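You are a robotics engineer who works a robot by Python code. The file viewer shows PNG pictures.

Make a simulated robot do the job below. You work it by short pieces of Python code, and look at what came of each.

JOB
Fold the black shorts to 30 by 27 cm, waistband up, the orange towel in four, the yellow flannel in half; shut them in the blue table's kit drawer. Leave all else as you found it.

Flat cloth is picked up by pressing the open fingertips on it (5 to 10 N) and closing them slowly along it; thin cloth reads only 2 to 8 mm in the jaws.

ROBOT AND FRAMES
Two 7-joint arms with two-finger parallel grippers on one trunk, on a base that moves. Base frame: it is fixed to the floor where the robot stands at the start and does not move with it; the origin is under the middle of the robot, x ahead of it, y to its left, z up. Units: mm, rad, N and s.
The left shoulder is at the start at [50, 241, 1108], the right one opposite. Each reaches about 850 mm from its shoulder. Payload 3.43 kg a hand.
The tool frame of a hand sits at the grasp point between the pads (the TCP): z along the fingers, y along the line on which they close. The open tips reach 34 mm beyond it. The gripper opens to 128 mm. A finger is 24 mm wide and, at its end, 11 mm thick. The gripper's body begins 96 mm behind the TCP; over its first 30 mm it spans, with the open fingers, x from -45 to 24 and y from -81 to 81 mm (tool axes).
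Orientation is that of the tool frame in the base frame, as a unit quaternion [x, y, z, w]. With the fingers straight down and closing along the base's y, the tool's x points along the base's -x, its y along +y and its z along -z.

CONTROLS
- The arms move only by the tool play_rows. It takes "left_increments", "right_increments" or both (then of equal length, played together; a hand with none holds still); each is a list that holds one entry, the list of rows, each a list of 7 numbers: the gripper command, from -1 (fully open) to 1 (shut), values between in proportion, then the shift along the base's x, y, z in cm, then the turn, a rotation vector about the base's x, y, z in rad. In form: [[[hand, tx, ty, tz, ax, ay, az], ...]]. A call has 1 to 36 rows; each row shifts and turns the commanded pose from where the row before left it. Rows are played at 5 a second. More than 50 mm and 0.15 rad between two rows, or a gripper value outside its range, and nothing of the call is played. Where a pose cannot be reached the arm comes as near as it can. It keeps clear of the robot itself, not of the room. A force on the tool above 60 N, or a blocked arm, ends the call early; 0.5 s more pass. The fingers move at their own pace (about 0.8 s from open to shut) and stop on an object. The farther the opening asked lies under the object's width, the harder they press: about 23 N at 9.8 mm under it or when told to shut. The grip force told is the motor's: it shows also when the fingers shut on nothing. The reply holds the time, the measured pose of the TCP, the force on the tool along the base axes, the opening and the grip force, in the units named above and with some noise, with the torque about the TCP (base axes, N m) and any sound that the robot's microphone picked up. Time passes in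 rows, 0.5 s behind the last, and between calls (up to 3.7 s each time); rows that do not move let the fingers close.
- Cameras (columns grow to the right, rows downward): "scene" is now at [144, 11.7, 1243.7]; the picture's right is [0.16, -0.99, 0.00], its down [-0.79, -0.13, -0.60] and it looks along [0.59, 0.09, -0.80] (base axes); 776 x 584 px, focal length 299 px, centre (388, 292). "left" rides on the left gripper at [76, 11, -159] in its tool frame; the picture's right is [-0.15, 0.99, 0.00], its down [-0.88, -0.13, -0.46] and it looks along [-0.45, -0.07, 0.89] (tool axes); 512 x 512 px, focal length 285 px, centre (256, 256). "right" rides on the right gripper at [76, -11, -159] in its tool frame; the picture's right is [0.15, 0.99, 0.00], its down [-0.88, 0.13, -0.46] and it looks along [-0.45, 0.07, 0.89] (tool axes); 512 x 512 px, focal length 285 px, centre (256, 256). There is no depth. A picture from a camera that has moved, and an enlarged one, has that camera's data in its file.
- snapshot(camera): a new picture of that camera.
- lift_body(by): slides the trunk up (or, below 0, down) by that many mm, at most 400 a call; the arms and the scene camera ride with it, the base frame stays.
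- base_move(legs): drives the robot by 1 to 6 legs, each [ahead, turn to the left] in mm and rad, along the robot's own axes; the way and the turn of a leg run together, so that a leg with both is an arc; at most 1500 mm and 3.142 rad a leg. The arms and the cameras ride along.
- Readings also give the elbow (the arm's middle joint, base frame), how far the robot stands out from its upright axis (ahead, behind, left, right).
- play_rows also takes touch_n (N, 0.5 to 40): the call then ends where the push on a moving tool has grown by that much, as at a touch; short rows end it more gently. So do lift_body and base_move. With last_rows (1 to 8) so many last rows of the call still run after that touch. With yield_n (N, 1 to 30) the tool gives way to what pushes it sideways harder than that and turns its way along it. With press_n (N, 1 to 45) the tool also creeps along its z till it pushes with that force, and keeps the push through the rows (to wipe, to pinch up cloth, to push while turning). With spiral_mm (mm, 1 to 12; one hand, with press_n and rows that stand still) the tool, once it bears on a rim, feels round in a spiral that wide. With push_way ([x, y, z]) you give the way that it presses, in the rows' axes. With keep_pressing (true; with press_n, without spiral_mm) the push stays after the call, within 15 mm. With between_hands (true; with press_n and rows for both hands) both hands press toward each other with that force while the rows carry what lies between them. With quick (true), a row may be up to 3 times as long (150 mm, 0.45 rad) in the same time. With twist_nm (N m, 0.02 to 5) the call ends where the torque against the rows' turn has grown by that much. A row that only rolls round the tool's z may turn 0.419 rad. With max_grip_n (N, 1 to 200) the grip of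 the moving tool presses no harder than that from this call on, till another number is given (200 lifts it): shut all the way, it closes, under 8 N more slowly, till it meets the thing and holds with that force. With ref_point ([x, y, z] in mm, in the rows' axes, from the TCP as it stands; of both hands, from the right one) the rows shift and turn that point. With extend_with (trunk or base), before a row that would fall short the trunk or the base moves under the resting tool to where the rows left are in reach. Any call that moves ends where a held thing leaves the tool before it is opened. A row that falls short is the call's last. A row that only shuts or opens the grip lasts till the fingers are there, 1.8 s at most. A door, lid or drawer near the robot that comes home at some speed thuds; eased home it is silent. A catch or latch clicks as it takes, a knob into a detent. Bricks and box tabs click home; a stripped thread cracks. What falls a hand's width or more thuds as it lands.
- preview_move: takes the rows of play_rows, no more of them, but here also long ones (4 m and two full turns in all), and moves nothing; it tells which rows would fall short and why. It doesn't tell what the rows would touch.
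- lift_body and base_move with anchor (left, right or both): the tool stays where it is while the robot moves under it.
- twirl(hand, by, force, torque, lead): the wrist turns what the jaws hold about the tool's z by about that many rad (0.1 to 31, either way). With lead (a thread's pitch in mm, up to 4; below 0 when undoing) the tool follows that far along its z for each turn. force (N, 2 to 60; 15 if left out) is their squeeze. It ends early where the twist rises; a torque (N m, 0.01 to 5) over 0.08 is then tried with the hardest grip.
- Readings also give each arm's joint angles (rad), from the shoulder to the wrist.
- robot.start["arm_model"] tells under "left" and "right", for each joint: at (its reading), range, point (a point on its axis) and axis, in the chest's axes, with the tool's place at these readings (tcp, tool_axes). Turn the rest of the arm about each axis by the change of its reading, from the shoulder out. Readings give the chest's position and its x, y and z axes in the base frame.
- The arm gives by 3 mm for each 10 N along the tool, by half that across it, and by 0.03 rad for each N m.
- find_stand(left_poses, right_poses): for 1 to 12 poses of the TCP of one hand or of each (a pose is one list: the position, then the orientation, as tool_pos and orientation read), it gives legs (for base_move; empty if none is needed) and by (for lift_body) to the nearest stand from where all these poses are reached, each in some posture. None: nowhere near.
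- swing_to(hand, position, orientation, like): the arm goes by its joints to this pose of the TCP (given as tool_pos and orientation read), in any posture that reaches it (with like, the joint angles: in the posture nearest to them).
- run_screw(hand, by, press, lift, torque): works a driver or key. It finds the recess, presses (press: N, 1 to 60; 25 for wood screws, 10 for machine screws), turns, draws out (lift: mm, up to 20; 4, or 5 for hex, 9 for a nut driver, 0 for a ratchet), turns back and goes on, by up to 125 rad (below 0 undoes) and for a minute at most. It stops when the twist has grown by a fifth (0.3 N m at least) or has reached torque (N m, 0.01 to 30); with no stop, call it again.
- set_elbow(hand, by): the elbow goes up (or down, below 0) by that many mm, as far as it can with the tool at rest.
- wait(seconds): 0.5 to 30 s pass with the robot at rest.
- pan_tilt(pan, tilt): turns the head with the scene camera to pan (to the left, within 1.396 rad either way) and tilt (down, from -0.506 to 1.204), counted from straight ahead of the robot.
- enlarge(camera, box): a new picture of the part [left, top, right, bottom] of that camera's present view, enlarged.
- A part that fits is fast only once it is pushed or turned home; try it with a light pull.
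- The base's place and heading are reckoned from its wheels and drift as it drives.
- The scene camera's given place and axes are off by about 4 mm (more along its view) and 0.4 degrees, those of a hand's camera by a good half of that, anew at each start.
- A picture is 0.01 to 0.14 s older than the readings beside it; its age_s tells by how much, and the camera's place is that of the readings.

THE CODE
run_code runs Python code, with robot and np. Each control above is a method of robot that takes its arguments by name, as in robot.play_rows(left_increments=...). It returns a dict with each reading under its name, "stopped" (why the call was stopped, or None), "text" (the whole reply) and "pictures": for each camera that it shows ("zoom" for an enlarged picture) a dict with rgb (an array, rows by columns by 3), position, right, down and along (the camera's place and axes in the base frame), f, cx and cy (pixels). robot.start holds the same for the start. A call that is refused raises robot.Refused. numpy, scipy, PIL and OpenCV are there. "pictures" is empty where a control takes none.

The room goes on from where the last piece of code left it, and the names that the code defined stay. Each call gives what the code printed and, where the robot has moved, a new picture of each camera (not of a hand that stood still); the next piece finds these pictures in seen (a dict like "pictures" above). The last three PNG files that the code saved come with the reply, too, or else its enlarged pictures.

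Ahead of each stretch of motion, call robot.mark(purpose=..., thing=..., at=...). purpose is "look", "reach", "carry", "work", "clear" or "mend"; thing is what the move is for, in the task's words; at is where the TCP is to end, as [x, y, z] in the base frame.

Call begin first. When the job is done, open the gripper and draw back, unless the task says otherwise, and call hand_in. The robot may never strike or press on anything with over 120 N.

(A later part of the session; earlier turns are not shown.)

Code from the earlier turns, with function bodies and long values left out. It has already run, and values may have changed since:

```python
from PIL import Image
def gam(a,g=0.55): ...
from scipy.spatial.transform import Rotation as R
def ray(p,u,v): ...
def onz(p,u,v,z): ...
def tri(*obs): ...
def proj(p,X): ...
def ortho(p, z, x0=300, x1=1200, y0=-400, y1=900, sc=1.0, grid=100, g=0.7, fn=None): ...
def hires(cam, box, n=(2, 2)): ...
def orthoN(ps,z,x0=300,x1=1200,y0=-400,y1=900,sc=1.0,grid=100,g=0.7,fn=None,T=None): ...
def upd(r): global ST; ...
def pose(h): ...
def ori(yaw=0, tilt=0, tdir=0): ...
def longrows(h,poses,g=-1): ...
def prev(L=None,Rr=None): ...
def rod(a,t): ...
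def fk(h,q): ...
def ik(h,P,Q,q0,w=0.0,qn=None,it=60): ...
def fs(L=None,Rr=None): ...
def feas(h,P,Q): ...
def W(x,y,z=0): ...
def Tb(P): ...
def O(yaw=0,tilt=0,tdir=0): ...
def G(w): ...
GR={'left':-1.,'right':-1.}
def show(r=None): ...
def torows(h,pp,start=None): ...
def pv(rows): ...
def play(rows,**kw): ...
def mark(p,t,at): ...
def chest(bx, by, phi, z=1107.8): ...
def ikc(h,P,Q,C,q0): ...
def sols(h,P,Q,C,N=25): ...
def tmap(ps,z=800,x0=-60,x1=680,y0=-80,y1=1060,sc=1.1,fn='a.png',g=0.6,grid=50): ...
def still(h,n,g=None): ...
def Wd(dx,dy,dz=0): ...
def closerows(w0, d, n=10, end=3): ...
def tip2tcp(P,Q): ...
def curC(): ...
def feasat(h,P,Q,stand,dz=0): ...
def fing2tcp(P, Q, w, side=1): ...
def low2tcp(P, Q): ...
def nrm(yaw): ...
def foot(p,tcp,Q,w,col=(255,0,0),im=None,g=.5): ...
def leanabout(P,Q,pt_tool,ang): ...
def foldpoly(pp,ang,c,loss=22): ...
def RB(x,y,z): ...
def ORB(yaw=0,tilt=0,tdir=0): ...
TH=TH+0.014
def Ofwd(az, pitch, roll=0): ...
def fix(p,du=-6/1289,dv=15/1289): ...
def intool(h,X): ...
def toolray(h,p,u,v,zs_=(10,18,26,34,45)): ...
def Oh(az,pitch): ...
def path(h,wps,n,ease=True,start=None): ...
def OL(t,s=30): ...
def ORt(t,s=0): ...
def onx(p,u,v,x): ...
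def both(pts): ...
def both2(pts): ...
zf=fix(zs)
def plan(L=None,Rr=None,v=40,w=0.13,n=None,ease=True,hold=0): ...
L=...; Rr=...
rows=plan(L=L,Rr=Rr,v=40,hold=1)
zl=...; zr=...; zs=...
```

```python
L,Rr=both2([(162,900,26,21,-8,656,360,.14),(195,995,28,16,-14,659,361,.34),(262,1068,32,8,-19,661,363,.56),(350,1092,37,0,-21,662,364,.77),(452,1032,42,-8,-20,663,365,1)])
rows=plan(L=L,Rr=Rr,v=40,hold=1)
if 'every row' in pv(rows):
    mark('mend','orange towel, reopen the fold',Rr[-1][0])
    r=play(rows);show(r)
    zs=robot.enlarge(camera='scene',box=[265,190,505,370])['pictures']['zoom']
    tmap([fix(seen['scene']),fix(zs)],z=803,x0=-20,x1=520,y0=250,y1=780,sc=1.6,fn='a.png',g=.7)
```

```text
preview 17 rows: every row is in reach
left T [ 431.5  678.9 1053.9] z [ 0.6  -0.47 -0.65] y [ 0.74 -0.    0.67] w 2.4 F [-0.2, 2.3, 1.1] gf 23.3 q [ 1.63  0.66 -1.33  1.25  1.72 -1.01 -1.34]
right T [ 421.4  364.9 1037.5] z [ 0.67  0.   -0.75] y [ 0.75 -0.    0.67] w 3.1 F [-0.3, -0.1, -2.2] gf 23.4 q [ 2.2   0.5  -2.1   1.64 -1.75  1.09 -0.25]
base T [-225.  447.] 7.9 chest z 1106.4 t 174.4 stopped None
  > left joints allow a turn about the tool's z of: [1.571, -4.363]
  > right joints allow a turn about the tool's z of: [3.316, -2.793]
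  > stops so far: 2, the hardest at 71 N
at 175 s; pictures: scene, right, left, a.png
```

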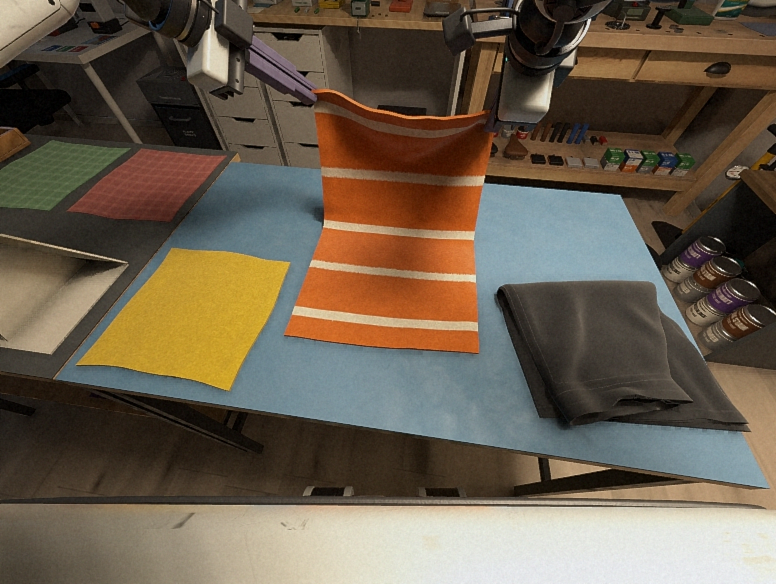

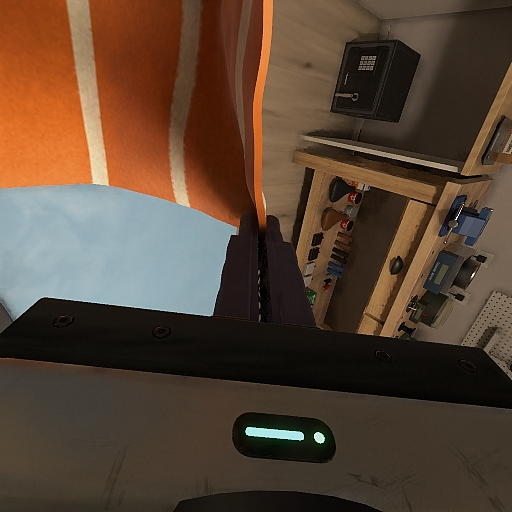

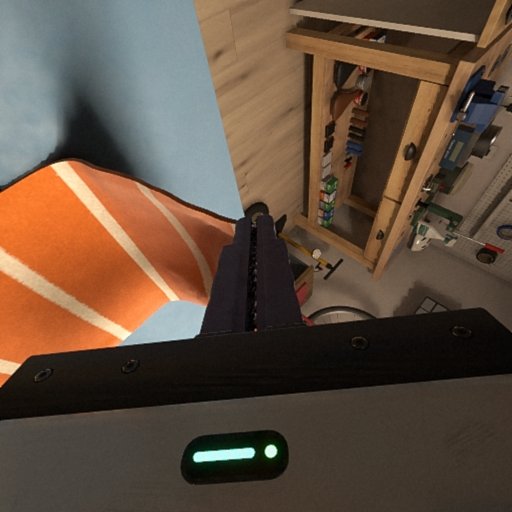

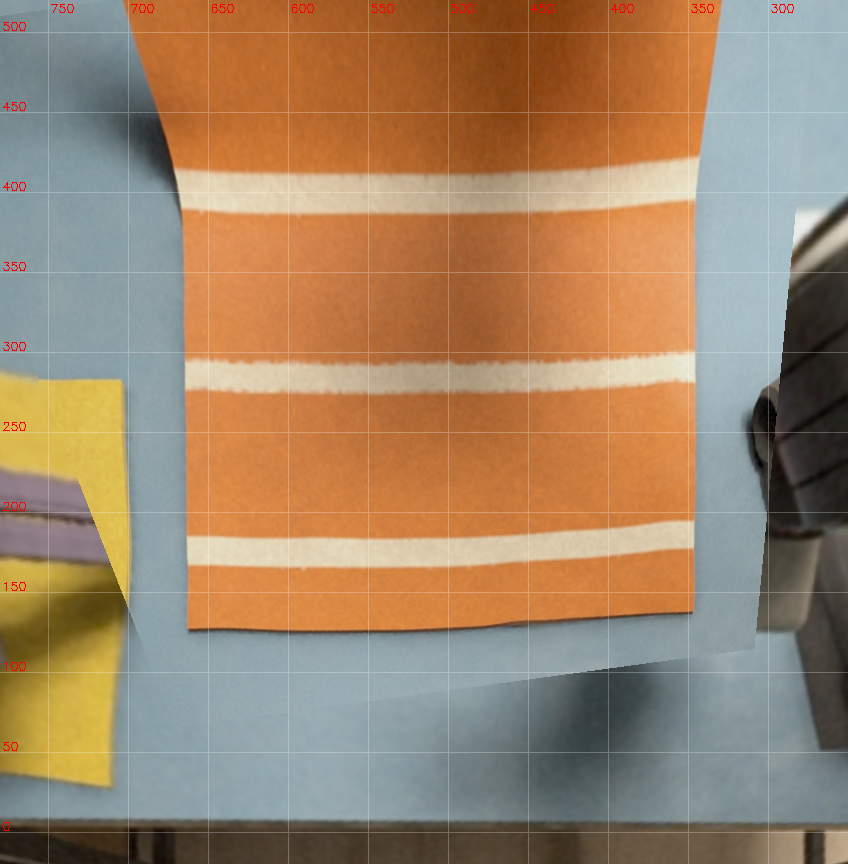

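```python
L,Rr=both2([(360,1008,37,3,-20,661,365,.26),(287,977,32,11,-17,659,363,.47),(234,932,28,17,-12,657,361,.67),(195,875,26,21,-7,656,360,.85),(167,827,26,24,-5,656,360,1)])
rows=plan(L=L,Rr=Rr,v=34,hold=1)
if 'every row' in pv(rows):
    mark('work','orange towel, fold end onto end',Rr[-1][0])
    r=play(rows);show(r)
    zl=robot.enlarge(camera='left',box=[130,100,390,360])['pictures']['zoom'];Image.fromarray(gam(zl['rgb'],.6)).save('a.png')
    zr=robot.enlarge(camera='right',box=[130,100,390,360])['pictures']['zoom'];Image.fromarray(gam(zr['rgb'],.6)).save('b.png')
    zs=robot.enlarge(camera='scene',box=[255,200,515,395])['pictures']['zoom']
    tmap([fix(zs)],z=808,x0=80,x1=440,y0=300,y1=720,sc=2,fn='c.png',g=.7)
```

```text
preview 15 rows: every row is in reach
left T [153.8 672.1 854. ] z [ 0.38 -0.47 -0.79] y [0.9  0.   0.43] w 2.4 F [-1.0, 1.5, 1.2] gf 23.1 q [ 1.31  1.3  -1.54  2.27  1.4  -0.8  -0.84]
right T [175.7 360.6 852.6] z [ 0.44 -0.   -0.9 ] y [ 0.9  -0.    0.44] w 3.1 F [-0.3, -0.4, -0.9] gf 22.8 q [ 2.05  0.49 -2.22  2.38 -2.02  1.18  0.53]
base T [-225.  447.] 7.9 chest z 1108.5 t 178.8 stopped None
  > left joints allow a turn about the tool's z of: [2.094, -3.84]
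  > right joints allow a turn about the tool's z of: [2.967, -3.665]
  > stops so far: 2, the hardest at 71 N
at 179 s; pictures: scene, right, left, a.png, b.png, c.png
```

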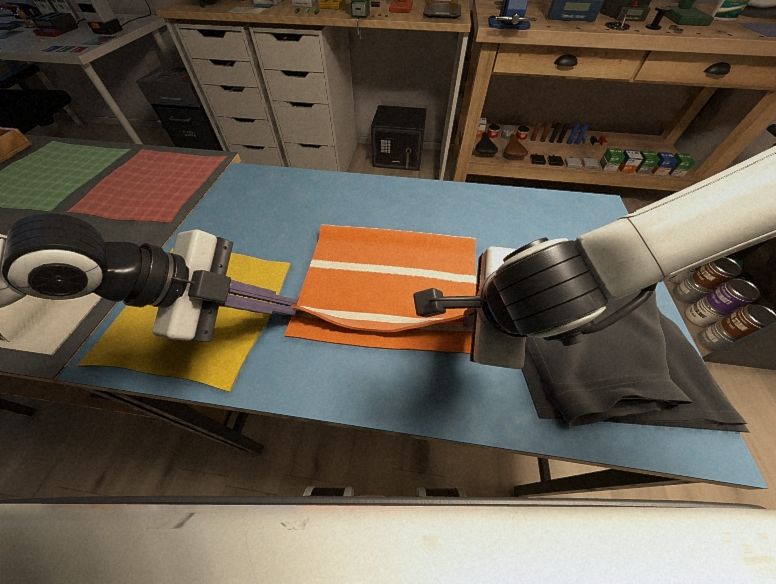

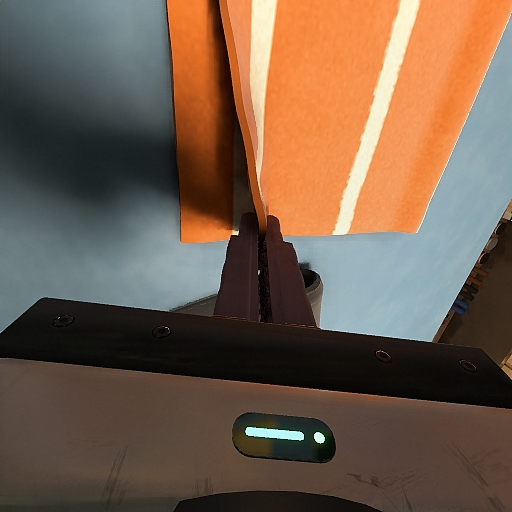

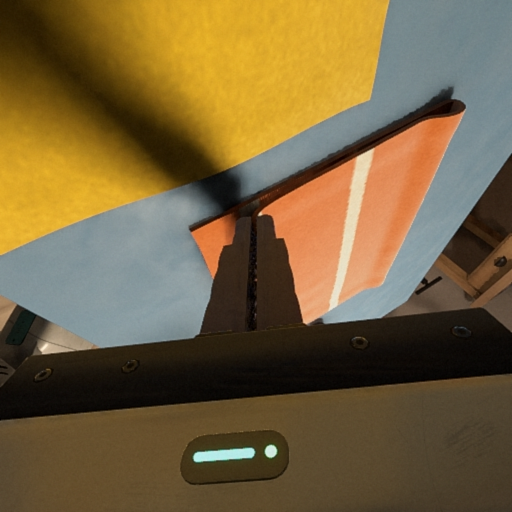

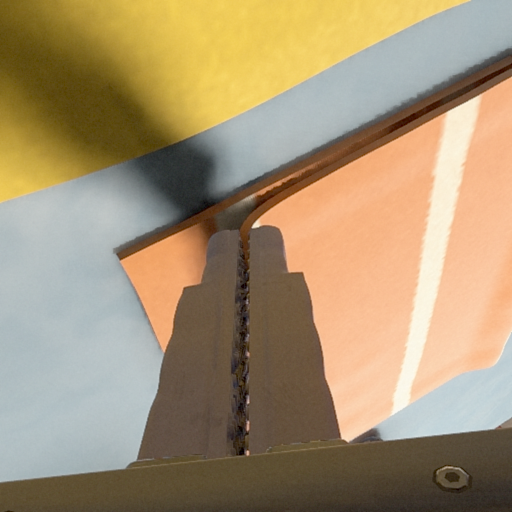

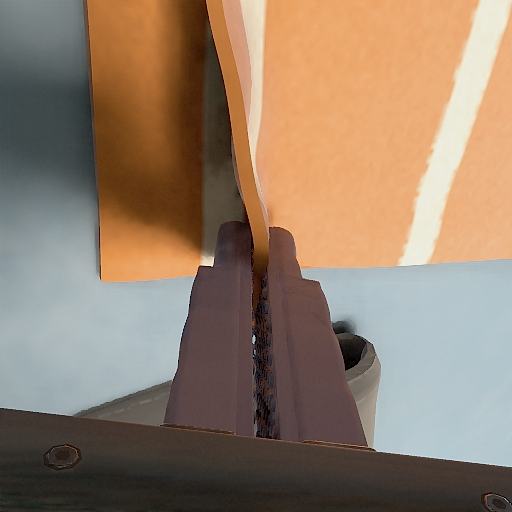

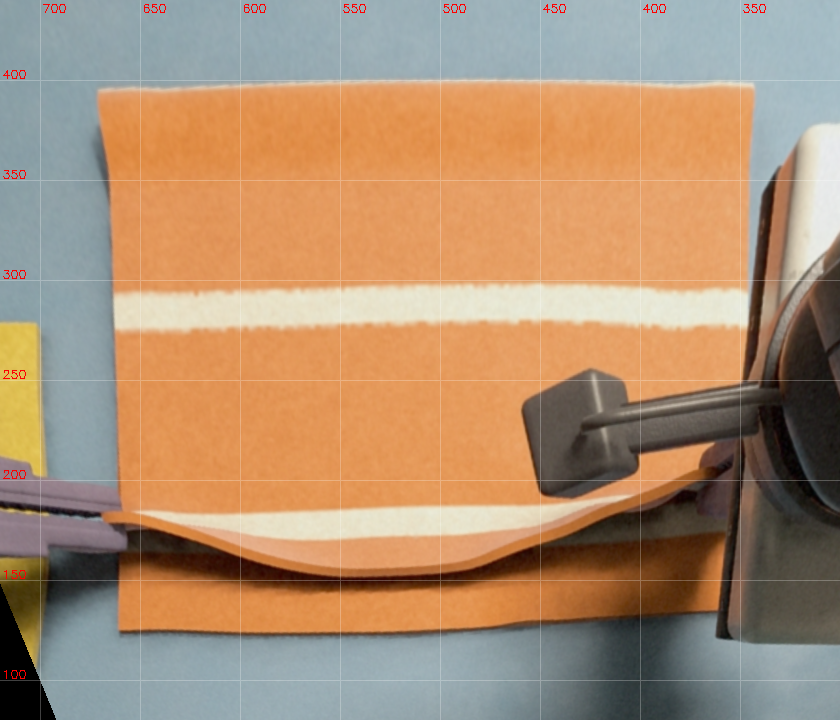

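```python
L,Rr=both2([(161,824,26,25,-4,656,360,1)])
rows=plan(L=L,Rr=Rr,n=2)
mark('work','orange towel, lay end down',Rr[-1][0])
for h in rows: rows[h]+=still(h,3,G(24))
r=play(rows)
pL,qL=pose('left');pR,qR=pose('right')
def lean(Q,a): return Q*R.from_rotvec([np.radians(a),0,0])
QN=lean(O(0,20,0),6);QF=lean(O(0,27,0),6)
L=[(pL+Wd(-22,6,22),OL(22,28),G(28),.22),(W(135,668,915),O(-45,18,-30),G(36),.6),(low2tcp(W(162,648,838),QN),QN,G(38),1)]
Rr=[(pR+Wd(-22,0,26),ORt(18),G(28),.22),(W(270,470,925),O(-45,22,10),G(36),.6),(low2tcp(W(348,648,845),QF),QF,G(38),1)]
rows=plan(L=L,Rr=Rr,v=42,w=.145,hold=1)
if 'every row' in pv(rows):
    mark('reach','orange towel, left side edge',Rr[-1][0])
    r=play(rows);show(r)
    zl=robot.enlarge(camera='left',box=[130,60,390,320])['pictures']['zoom'];Image.fromarray(gam(zl['rgb'],.6)).save('a.png')
    zr=robot.enlarge(camera='right',box=[130,60,390,320])['pictures']['zoom'];Image.fromarray(gam(zr['rgb'],.6)).save('b.png')
    zs=robot.enlarge(camera='scene',box=[255,200,515,395])['pictures']['zoom']
    tmap([fix(zs)],z=806,x0=80,x1=440,y0=300,y1=720,sc=2,fn='c.png',g=.7)
```

```text
preview 23 rows: right hand would fall short: row 20, 21, 22 (row 20: the arm would meet the robot's body; short by 10.0 mm and 0.035 rad; no clear posture reaches the last pose from here; it does with the base 200.0 mm ahead and 0.0 to the left; it does with the tool turned by [0.227, 0.035, 0.122] rad about the base axes; with extend_with the robot looks for a place from which the rows are in reach)
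at 181 s; pictures: scene, right, left
```

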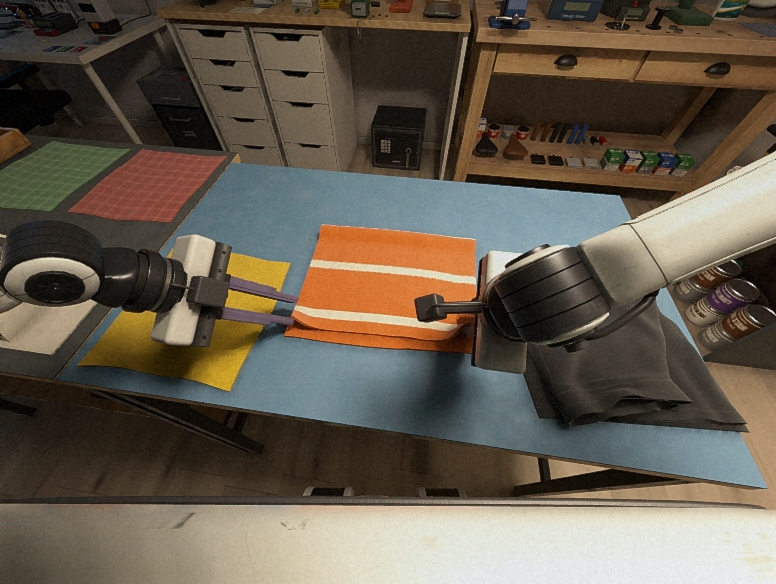

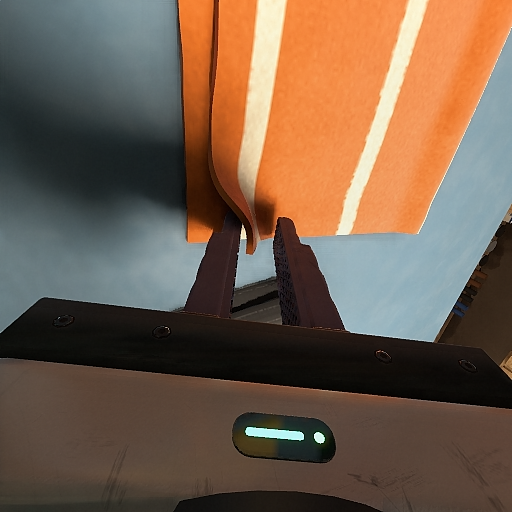

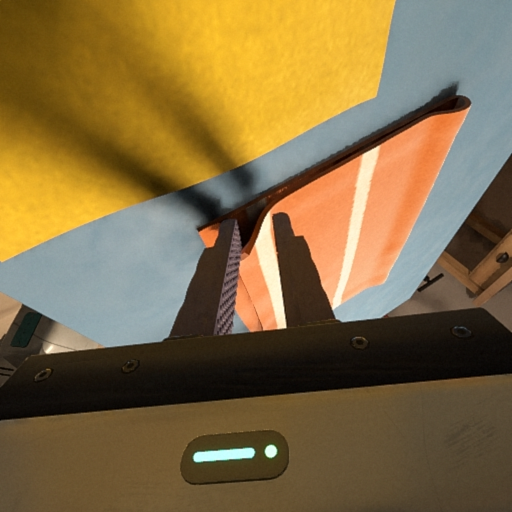

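```python
def foldposes(x,t,yaw,ys=((648,806),(633,806),(612,850),(560,900),(490,915),(435,885),(390,824)),rl=(6,6,4,0,-4,-8,-12)):
    out=[]
    for (y,z),a in zip(ys,rl):
        Q=R.from_euler('z',TH)*R.from_euler('x',-a,degrees=True)*ori(yaw,t,0)
        out.append((low2tcp(W(x,y,z),Q),Q))
    return out
for yawR,tR,tL,xR in[(-180,27,20,350),(-180,27,24,352),(-180,24,24,352),(0,24,26,355)]:
    Lp=[(W(135,668,915),O(-45,18,-30))]+foldposes(160,tL,0);Rp=[(W(290,470,925),O((-90+yawR)/2,22,10))]+foldposes(xR,tR,yawR)
    print(yawR,tR,tL,prev(L=Lp,Rr=Rp)['text'][:330])
```

```text
-180 27 20 right hand would fall short: row 2, 3 (row 2: the arm would meet the robot's body; short by 35.0 mm and 0.122 rad; another posture of the arm reaches the last pose; with extend_with the robot looks for a place from which the rows are in reach)
-180 27 24 right hand would fall short: row 2, 3 (row 2: the arm would meet the robot's body; short by 35.0 mm and 0.122 rad; another posture of the arm reaches the last pose; with extend_with the robot looks for a place from which the rows are in reach)
-180 24 24 right hand would fall short: row 2, 3 (row 2: the arm would meet the robot's body; short by 39.0 mm and 0.14 rad; another posture of the arm reaches the last pose; with extend_with the robot looks for a place from which the rows are in reach)
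0 24 26 right hand would fall short: row 2, 3 (row 2: the arm would meet the robot's body; short by 46.0 mm and 0.192 rad; another posture of the arm reaches the last pose; with extend_with the robot looks for a place from which the rows are in reach)
at 181 s; pictures: scene
```

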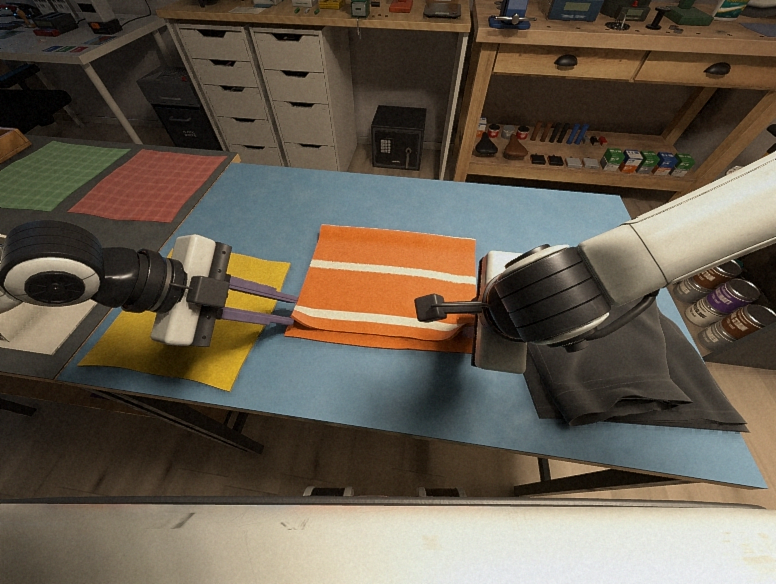

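```python
L=[(pL+Wd(-22,6,22),OL(22,28),G(28),.35),(W(150,640,905),O(-40,16,-25),G(38),1)]
Rr=[(pR+Wd(-22,0,26),ORt(18),G(28),.35),(W(315,470,915),O(-45,22,5),G(38),1)]
rows=plan(L=L,Rr=Rr,v=44,w=.148)
if 'every row' in pv(rows):
    mark('reach','orange towel, left side edge',W(335,648,880))
    r=play(rows)
    r=upd(robot.base_move(legs=[[0,np.radians(7)]]));show(r)
    for tR,tL,rl in[(24,20,(6,6,4,2,0,0,0)),(22,18,(6,6,4,2,2,4,6)),(20,14,(6,6,4,2,2,4,8))]:
        print(tR,tL,prev(L=foldposes(160,tL,0,rl=rl),Rr=foldposes(350,tR,0,rl=rl))['text'][:330])
    zs=robot.enlarge(camera='scene',box=[280,200,560,410])['pictures']['zoom']
    tmap([fix(zs)],z=806,x0=80,x1=440,y0=300,y1=720,sc=2,fn='c.png',g=.7)
```

```text
preview 14 rows: every row is in reach
left T [123.6 682.3 904.8] z [ 0.26 -0.08 -0.96] y [0.54 0.84 0.07] w 37.4 F [-1.6, 1.1, 0.7] gf 0.1 q [ 1.56  0.87 -1.48  2.25  1.42 -1.45  0.55]
right T [308.2 533.5 915. ] z [ 0.37  0.07 -0.93] y [0.57 0.77 0.28] w 38.2 F [0.4, -0.5, -1.2] gf 0.0 q [ 2.01  0.25 -2.05  1.64 -1.55  1.13 -0.86]
base T [-226.  448.] 14.7 chest z 1110.0 t 185.3 stopped None
  > stops so far: 2, the hardest at 71 N
24 20 every row is in reach
22 18 every row is in reach
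20 14 every row is in reach
at 185 s; pictures: scene, right, left, c.png
```

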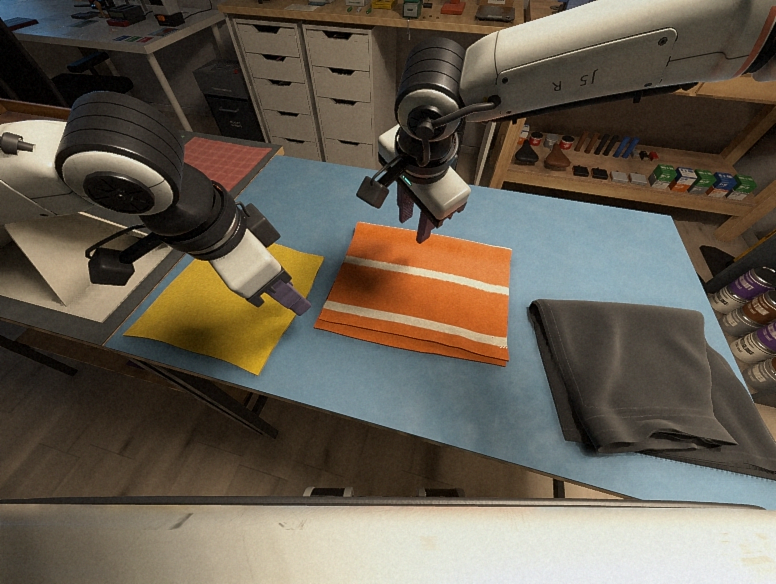

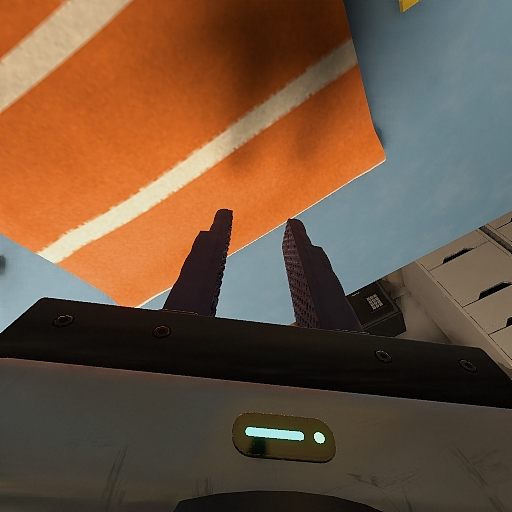

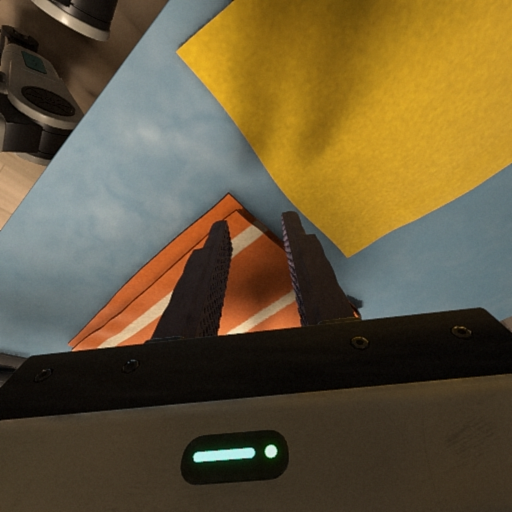

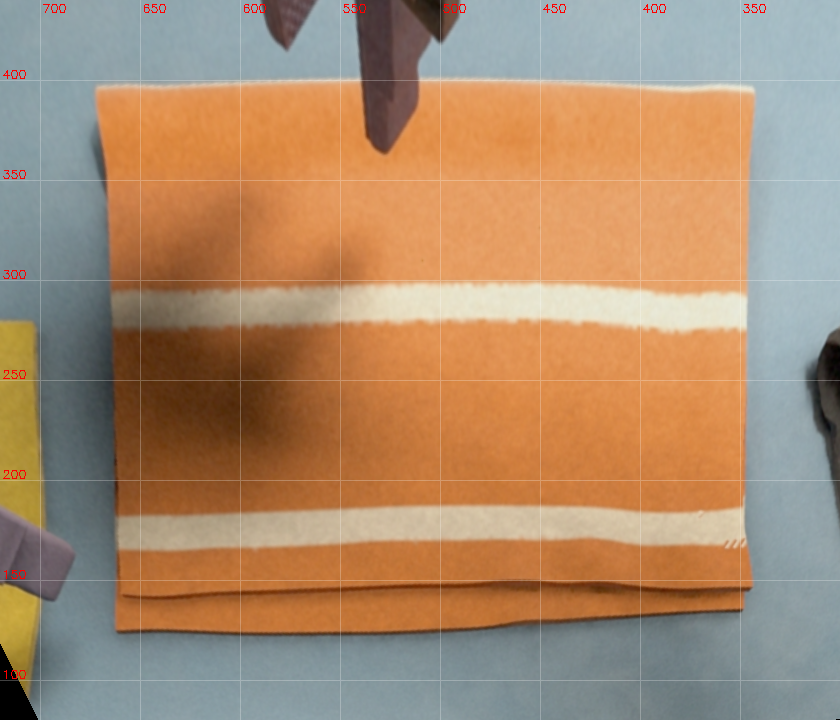

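```python
def Qf(t,a,yaw=0): return R.from_euler('z',TH)*R.from_euler('x',-a,degrees=True)*ori(yaw,t,0)
QN,QF=Qf(16,6),Qf(21,6)
print((R.from_euler('z',-TH)*QN).apply([0,1,0]))
rows=plan(L=[(low2tcp(W(168,646,828),QN),QN,G(38))],Rr=[(W(335,610,895),Qf(21,4,-12),G(38)),(low2tcp(W(345,648,836),QF),QF,G(38))],v=36,hold=1)
if 'every row' in pv(rows):
    r=play(rows);show(r)
    for h,n,dz in(('left','a.png',25),('right','b.png',33)):
        z=robot.enlarge(camera=h,box=[150,80,370,300])['pictures']['zoom'];globals()['z_'+h]=z;p,q=pose(h)
        Image.fromarray(foot(z,p-[0,0,dz],q,38,col=(0,0,255),g=.7)).save(n)
```

```text
[ 3.64291930e-17  9.94521895e-01 -1.04528463e-01]
preview 9 rows: every row is in reach
left T [169.1 649.4 863.5] z [ 0.27 -0.1  -0.96] y [-0.    0.99 -0.1 ] w 37.4 F [-1.5, 1.9, 2.3] gf 0.1 q [ 1.44  0.71 -1.49  2.09  1.27 -1.4   1.14]
right T [342.7 651.1 871.8] z [ 0.36 -0.1  -0.93] y [-0.    0.99 -0.1 ] w 38.2 F [0.7, -0.2, -4.1] gf 0.0 q [ 1.72 -0.31 -2.04  0.72 -1.47  1.34 -1.87]
base T [-226.  448.] 14.7 chest z 1110.1 t 187.3 stopped None
  > left joints allow a turn about the tool's z of: [4.189, -1.92]
  > right joints allow a turn about the tool's z of: [0.175, -1.047]
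  > stops so far: 2, the hardest at 71 N
at 187 s; pictures: scene, right, left, a.png, b.png
```

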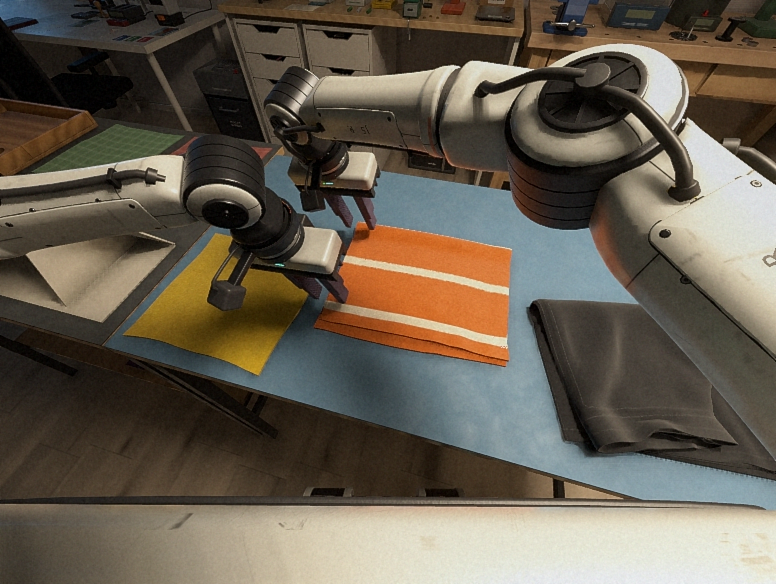

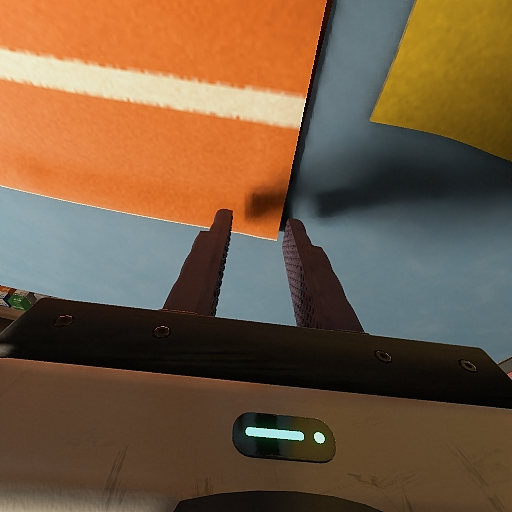

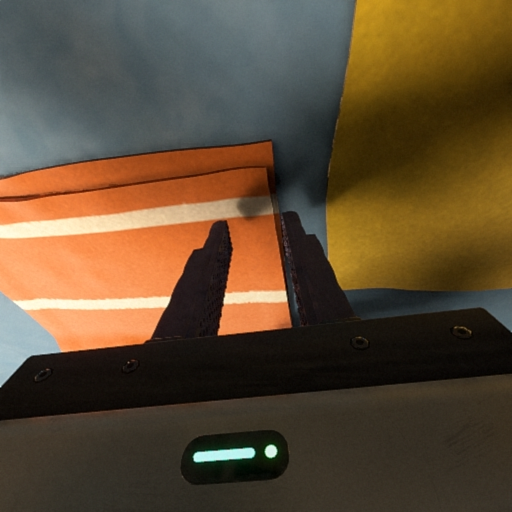

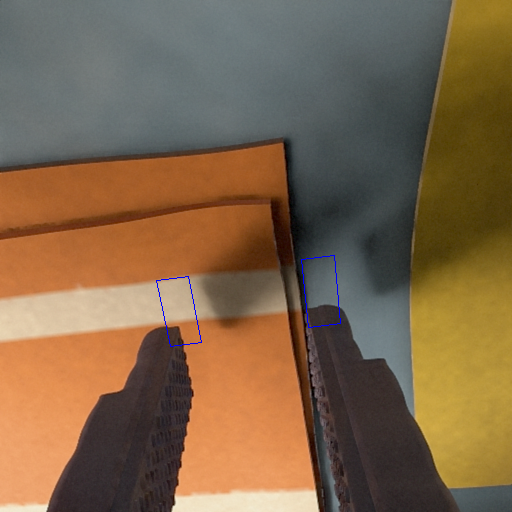

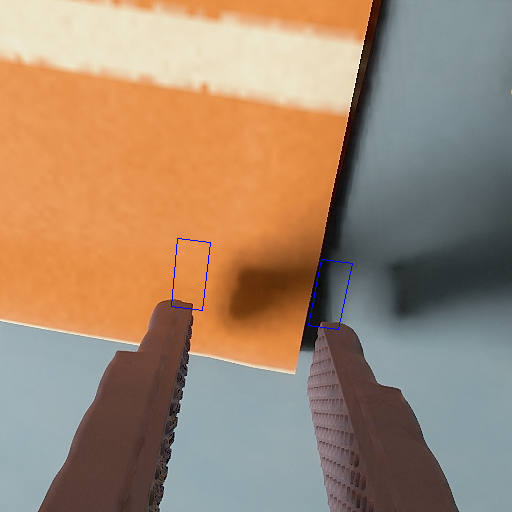

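```python
pL,qL=pose('left');pR,qR=pose('right')
mark('reach','orange towel, pinch left side edge',pR+Wd(-2,4,-32))
r=play(plan(L=[(pL+Wd(-2,1,-20),qL,G(38))],Rr=[(pR+Wd(-3,4,-28),qR,G(38))],n=4))
r=play({h:still(h,5) for h in('left','right')},press_n=7);show(r)
def closer(ws,d):
    n=len(ws);rs=[]
    for w,s_ in zip(list(ws)+[0,0,0,0],[0]+[1/(n+1)]*(n+1)+[0,0]): rs.append([G(w),*map(float,Wd(*d)*s_/10),0.,0.,0.])
    return rs
r=play({h:closer([34,30,26,22,18],(0,-13)) for h in('left','right')},press_n=7);show(r)
for h,n in(('left','a.png'),('right','b.png')):
    z=robot.enlarge(camera=h,box=[160,110,360,310])['pictures']['zoom'];Image.fromarray(gam(z['rgb'],.6)).save(n)
```

```text
left T [168.8 649.8 838.2] z [ 0.28 -0.1  -0.96] y [ 0.    0.99 -0.11] w 37.4 F [-0.3, 2.5, 5.1] gf 0.0 q [ 1.38  0.71 -1.52  2.08  1.2  -1.36  1.14]
right T [342.5 655.3 838.4] z [ 0.36 -0.1  -0.93] y [ 0.    0.99 -0.11] w 38.2 F [-3.1, -0.2, 6.0] gf 0.6 q [ 1.52 -0.31 -1.71  0.65 -1.88  1.43 -1.89]
base T [-226.  448.] 14.7 chest z 1110.2 t 190.4 stopped None
  > left joints allow a turn about the tool's z of: [4.189, -1.92]
  > right joints allow a turn about the tool's z of: [4.712, -1.047]
  > stops so far: 2, the hardest at 71 N
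left T [170.6 638.5 839.7] z [ 0.28 -0.09 -0.96] y [-0.   1.  -0.1] w 6.5 F [0.3, 5.7, 7.3] gf 11.0 q [ 1.38  0.67 -1.52  2.07  1.19 -1.38  1.18]
right T [342.5 643.9 840. ] z [ 0.36 -0.09 -0.93] y [-0.   1.  -0.1] w 6.7 F [-0.2, 2.3, 7.9] gf 11.7 q [ 1.53 -0.24 -1.72  0.78 -1.89  1.44 -1.84]
base T [-226.  448.] 14.7 chest z 1110.1 t 192.8 stopped None
  > left joints allow a turn about the tool's z of: [4.189, -1.92]
  > right joints allow a turn about the tool's z of: [4.887, -1.047]
  > stops so far: 2, the hardest at 71 N
at 193 s; pictures: scene, right, left, a.png, b.png
```

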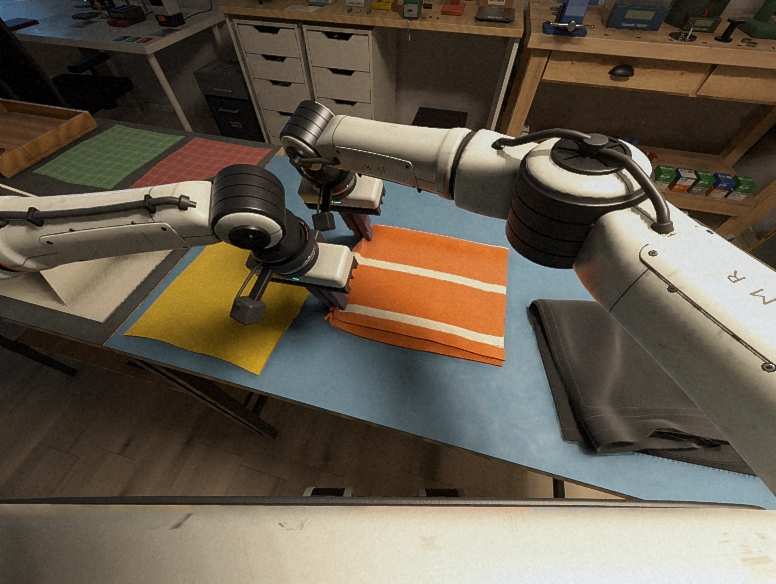

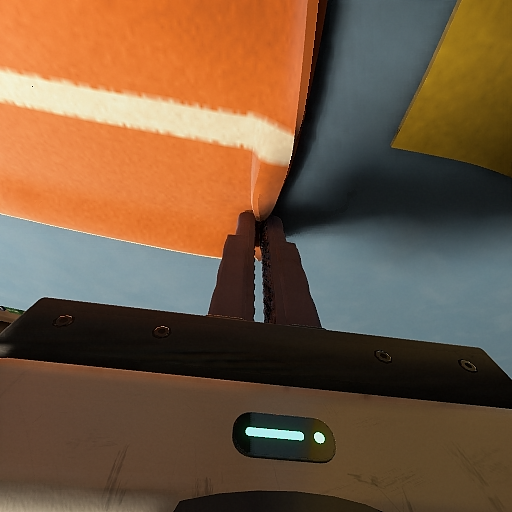

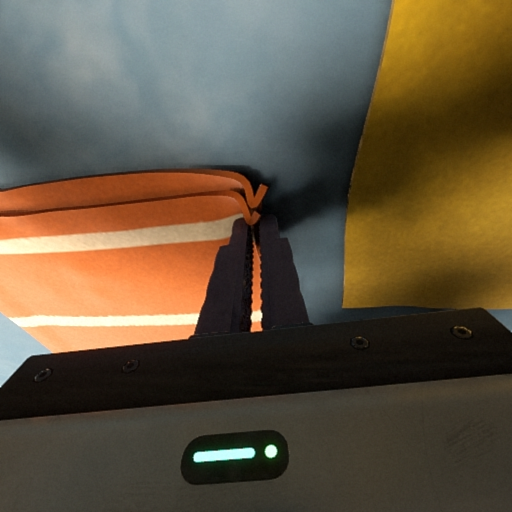

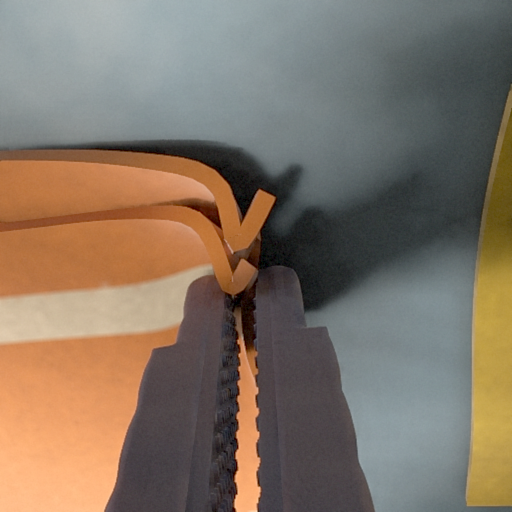

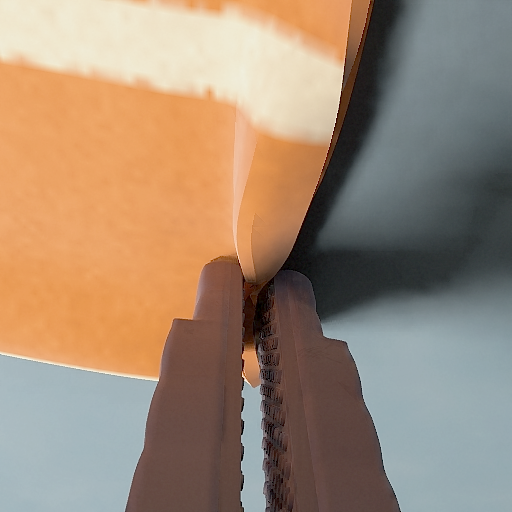

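```python
arc=[(617,843,5,.2),(572,884,3,.42),(507,898,1,.62),(452,879,0,.79),(417,846,0,.91),(402,821,0,1)]
L=[(low2tcp(W(168,y,z),Qf(17,a)),Qf(17,a),1,u) for y,z,a,u in arc]
Rr=[(low2tcp(W(342,y+1,z+2),Qf(20,a-8*u)),Qf(20,a-8*u),1,u) for y,z,a,u in arc]
rows=plan(L=L,Rr=Rr,v=32,hold=1)
if 'every row' in pv(rows):
    mark('work','orange towel, second fold',Rr[-1][0])
    r=play(rows);show(r)
    for h,n in(('left','a.png'),('right','b.png')):
        z=robot.enlarge(camera=h,box=[110,60,430,380])['pictures']['zoom'];Image.fromarray(gam(z['rgb'],.6)).save(n);globals()['z_'+h]=z
```

```text
preview 16 rows: every row is in reach
left T [168.  400.7 853.7] z [ 0.29 -0.01 -0.96] y [ 0.    1.   -0.01] w 4.3 F [0.8, 1.2, 3.3] gf 23.2 q [ 1.5  -0.15 -1.6   1.65  1.21 -1.55  1.55]
right T [340.7 396.9 853.6] z [ 0.34  0.12 -0.93] y [0.   0.99 0.13] w 6.5 F [0.1, -0.2, -0.6] gf 11.5 q [ 1.54  0.78 -1.63  1.83 -1.93  1.29 -1.75]
base T [-226.  448.] 14.7 chest z 1105.9 t 196.2 stopped None
  > left joints allow a turn about the tool's z of: [4.538, -1.745]
  > right joints allow a turn about the tool's z of: [5.411, -1.222]
  > stops so far: 2, the hardest at 71 N
at 196 s; pictures: scene, right, left, a.png, b.png
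```

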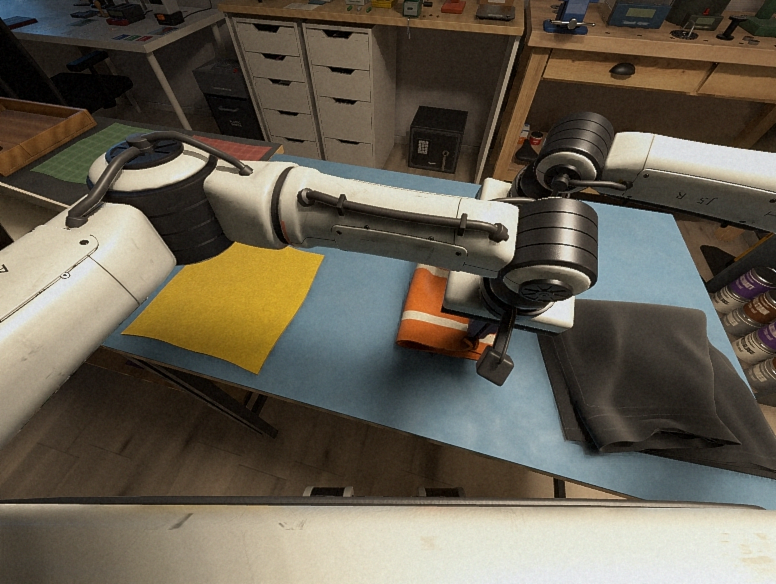

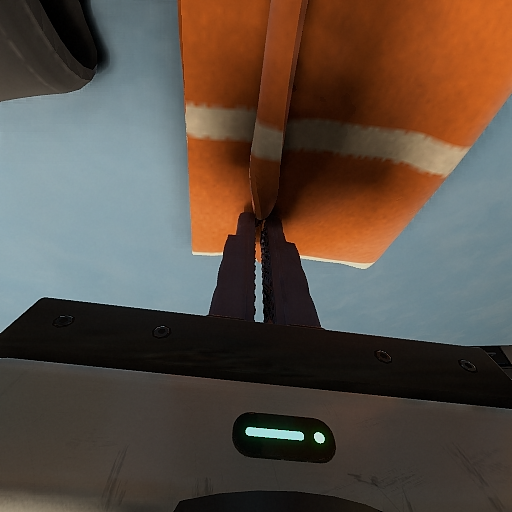

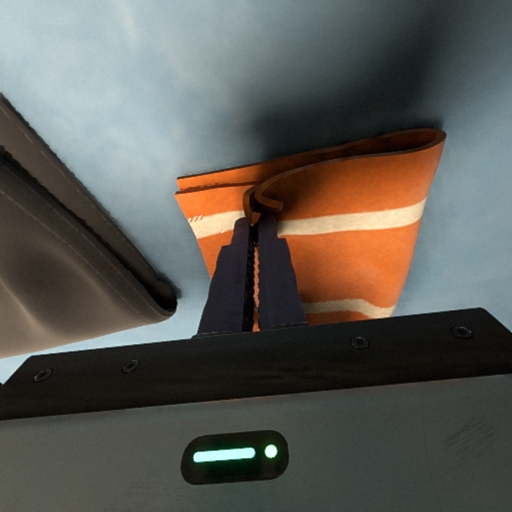

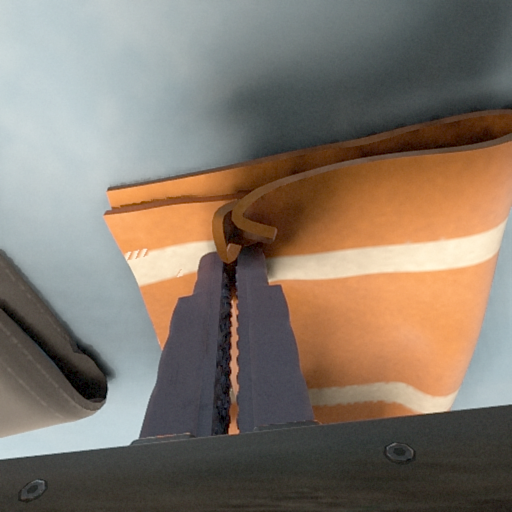

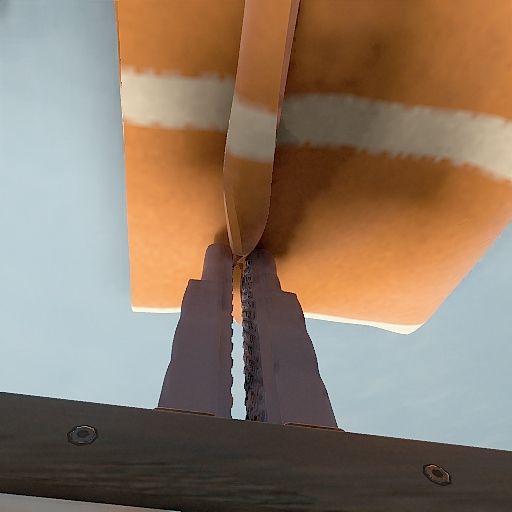

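```python
l_,r_=seen['left'],seen['right']
print('left cam',[Tb(onz(l_,*uv,z)).round() for uv,z in[((176,179),803),((174,193),806),((446,136),813),((423,212),815),((393,315),815)]])
print('right cam',[Tb(onz(r_,*uv,z)).round() for uv,z in[((186,120),806),((192,252),815),((464,155),818),((371,266),822)]])
```

```text
left cam [array([139., 351., 803.]), array([147., 347., 806.]), array([132., 525., 813.]), array([188., 525., 815.]), array([321., 527., 815.])]
right cam [array([286., 353., 806.]), array([386., 354., 815.]), array([285., 526., 818.]), array([389., 509., 822.])]
at 196 s; pictures: none, as the robot has not moved
```

```python
QL_,QR_=Qf(17,3),Qf(20,-12)
tL,tR=low2tcp(W(168,382,820),QL_),low2tcp(W(342,388,823),QR_)
rows=plan(L=[(tL,QL_,1)],Rr=[(tR,QR_,1)],n=3)
for h in rows: rows[h]+=still(h,3,G(40))
GR['left']=GR['right']=G(40)
QL2=Qf(15,10)
a=torows('left',path('left',[(low2tcp(W(168,358,826),Qf(16,7)),Qf(16,7),G(44)),(low2tcp(W(170,352,885),QL2),QL2,G(44))],6,start=(tL,QL_)),start=(tL,QL_))
b=torows('right',path('right',[(tR+Wd(0,-30,6),QR_,G(44)),(tR+Wd(0,-55,70),QR_,G(44))],6,start=(tR,QR_)),start=(tR,QR_))
GR['left']=GR['right']=1
if 'every row' in pv({'left':rows['left']+a,'right':rows['right']+b}):
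    mark('work','orange towel, second fold',tR)
    r=play({h:x[:3] for h,x in rows.items()})
    mark('clear','orange towel',tR+Wd(0,-55,70))
    r=play({'left':rows['left'][3:]+a,'right':rows['right'][3:]+b});show(r)
```

```text
preview 12 rows: every row is in reach
left T [171.4 358.1 919.5] z [ 0.26 -0.16 -0.95] y [-0.    0.99 -0.17] w 44.4 F [0.4, 0.6, 1.7] gf 0.0 q [ 1.56 -0.18 -1.43  1.59  1.31 -1.53  1.53]
right T [341.5 325.3 927.3] z [ 0.34  0.2  -0.92] y [0.   0.98 0.21] w 43.2 F [0.1, -1.0, -1.8] gf 0.0 q [ 1.63  1.05 -1.51  1.93 -1.74  1.34 -1.95]
base T [-226.  448.] 14.7 chest z 1104.1 t 204.5 stopped None
  > left joints allow a turn about the tool's z of: [4.538, -1.571]
  > right joints allow a turn about the tool's z of: [4.887, -1.047]
  > stops so far: 2, the hardest at 71 N
at 205 s; pictures: scene, right, left
```

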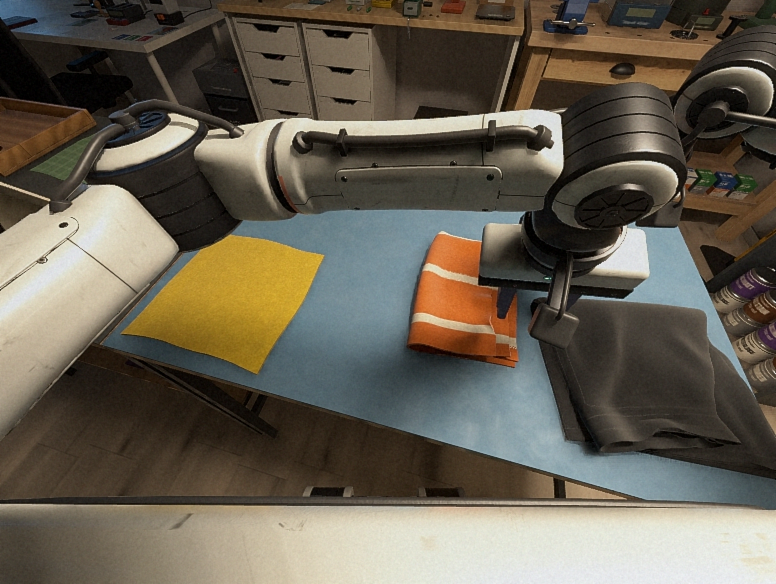

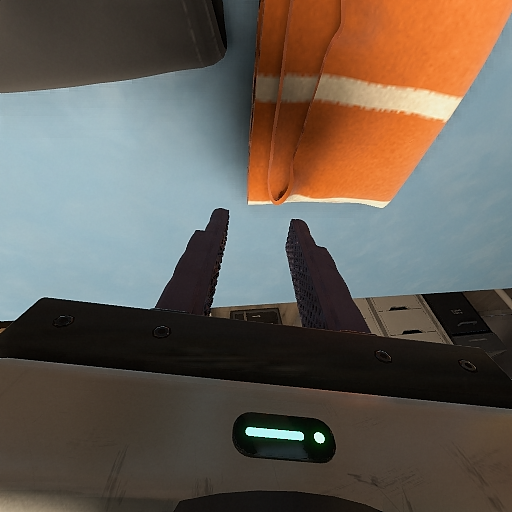

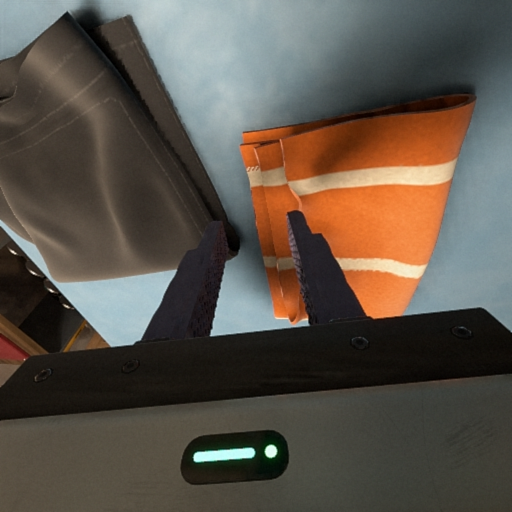

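```python
def Qx(s,a): # closing along x', fingers leaning left by s, far finger lower by a
    return R.from_euler('z',TH)*R.from_euler('y',a,degrees=True)*ori(-90,s,90)
print((R.from_euler('z',-TH)*Qx(20,3)).apply([0,1,0]))
rows=plan(L=[(W(230,600,935),O(-50,12,20),G(36)),(W(325,790,915),O(-100,20,75),G(34))],Rr=[(W(335,420,945),O(-45,12,30),G(36)),(W(325,590,920),O(-100,12,75),G(34))],v=46,w=.148)
if 'every row' in pv(rows):
    mark('reach','yellow flannel, far corners',W(262,935,880))
    r=play(rows)
    r=upd(robot.base_move(legs=[[0,np.radians(13)]]));show(r)
    tl=hires('scene',[170,180,650,440],(2,1))
    tmap([fix(t) for t in tl],z=803,x0=-20,x1=440,y0=280,y1=1020,sc=1.6,fn='a.png',g=.7)
```

```text
[ 9.98629535e-01  1.21430643e-16 -5.23359562e-02]
preview 17 rows: every row is in reach
left T [233.2 904.9 915.2] z [ 0.01  0.34 -0.94] y [1.   0.05 0.03] w 34.6 F [2.0, 1.3, -0.5] gf 0.0 q [ 1.66  0.32 -1.63  1.09  1.32 -1.67 -1.25]
right T [277.8 709.3 920.2] z [ 0.01  0.21 -0.98] y [1.   0.05 0.02] w 34.3 F [1.0, 1.0, -4.1] gf 0.0 q [ 1.61  0.18 -1.47  1.15 -1.57  1.47 -0.17]
base T [-223.  444.] 27.6 chest z 1105.2 t 209.9 stopped None
  > stops so far: 2, the hardest at 71 N
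at 210 s; pictures: scene, right, left, a.png
```

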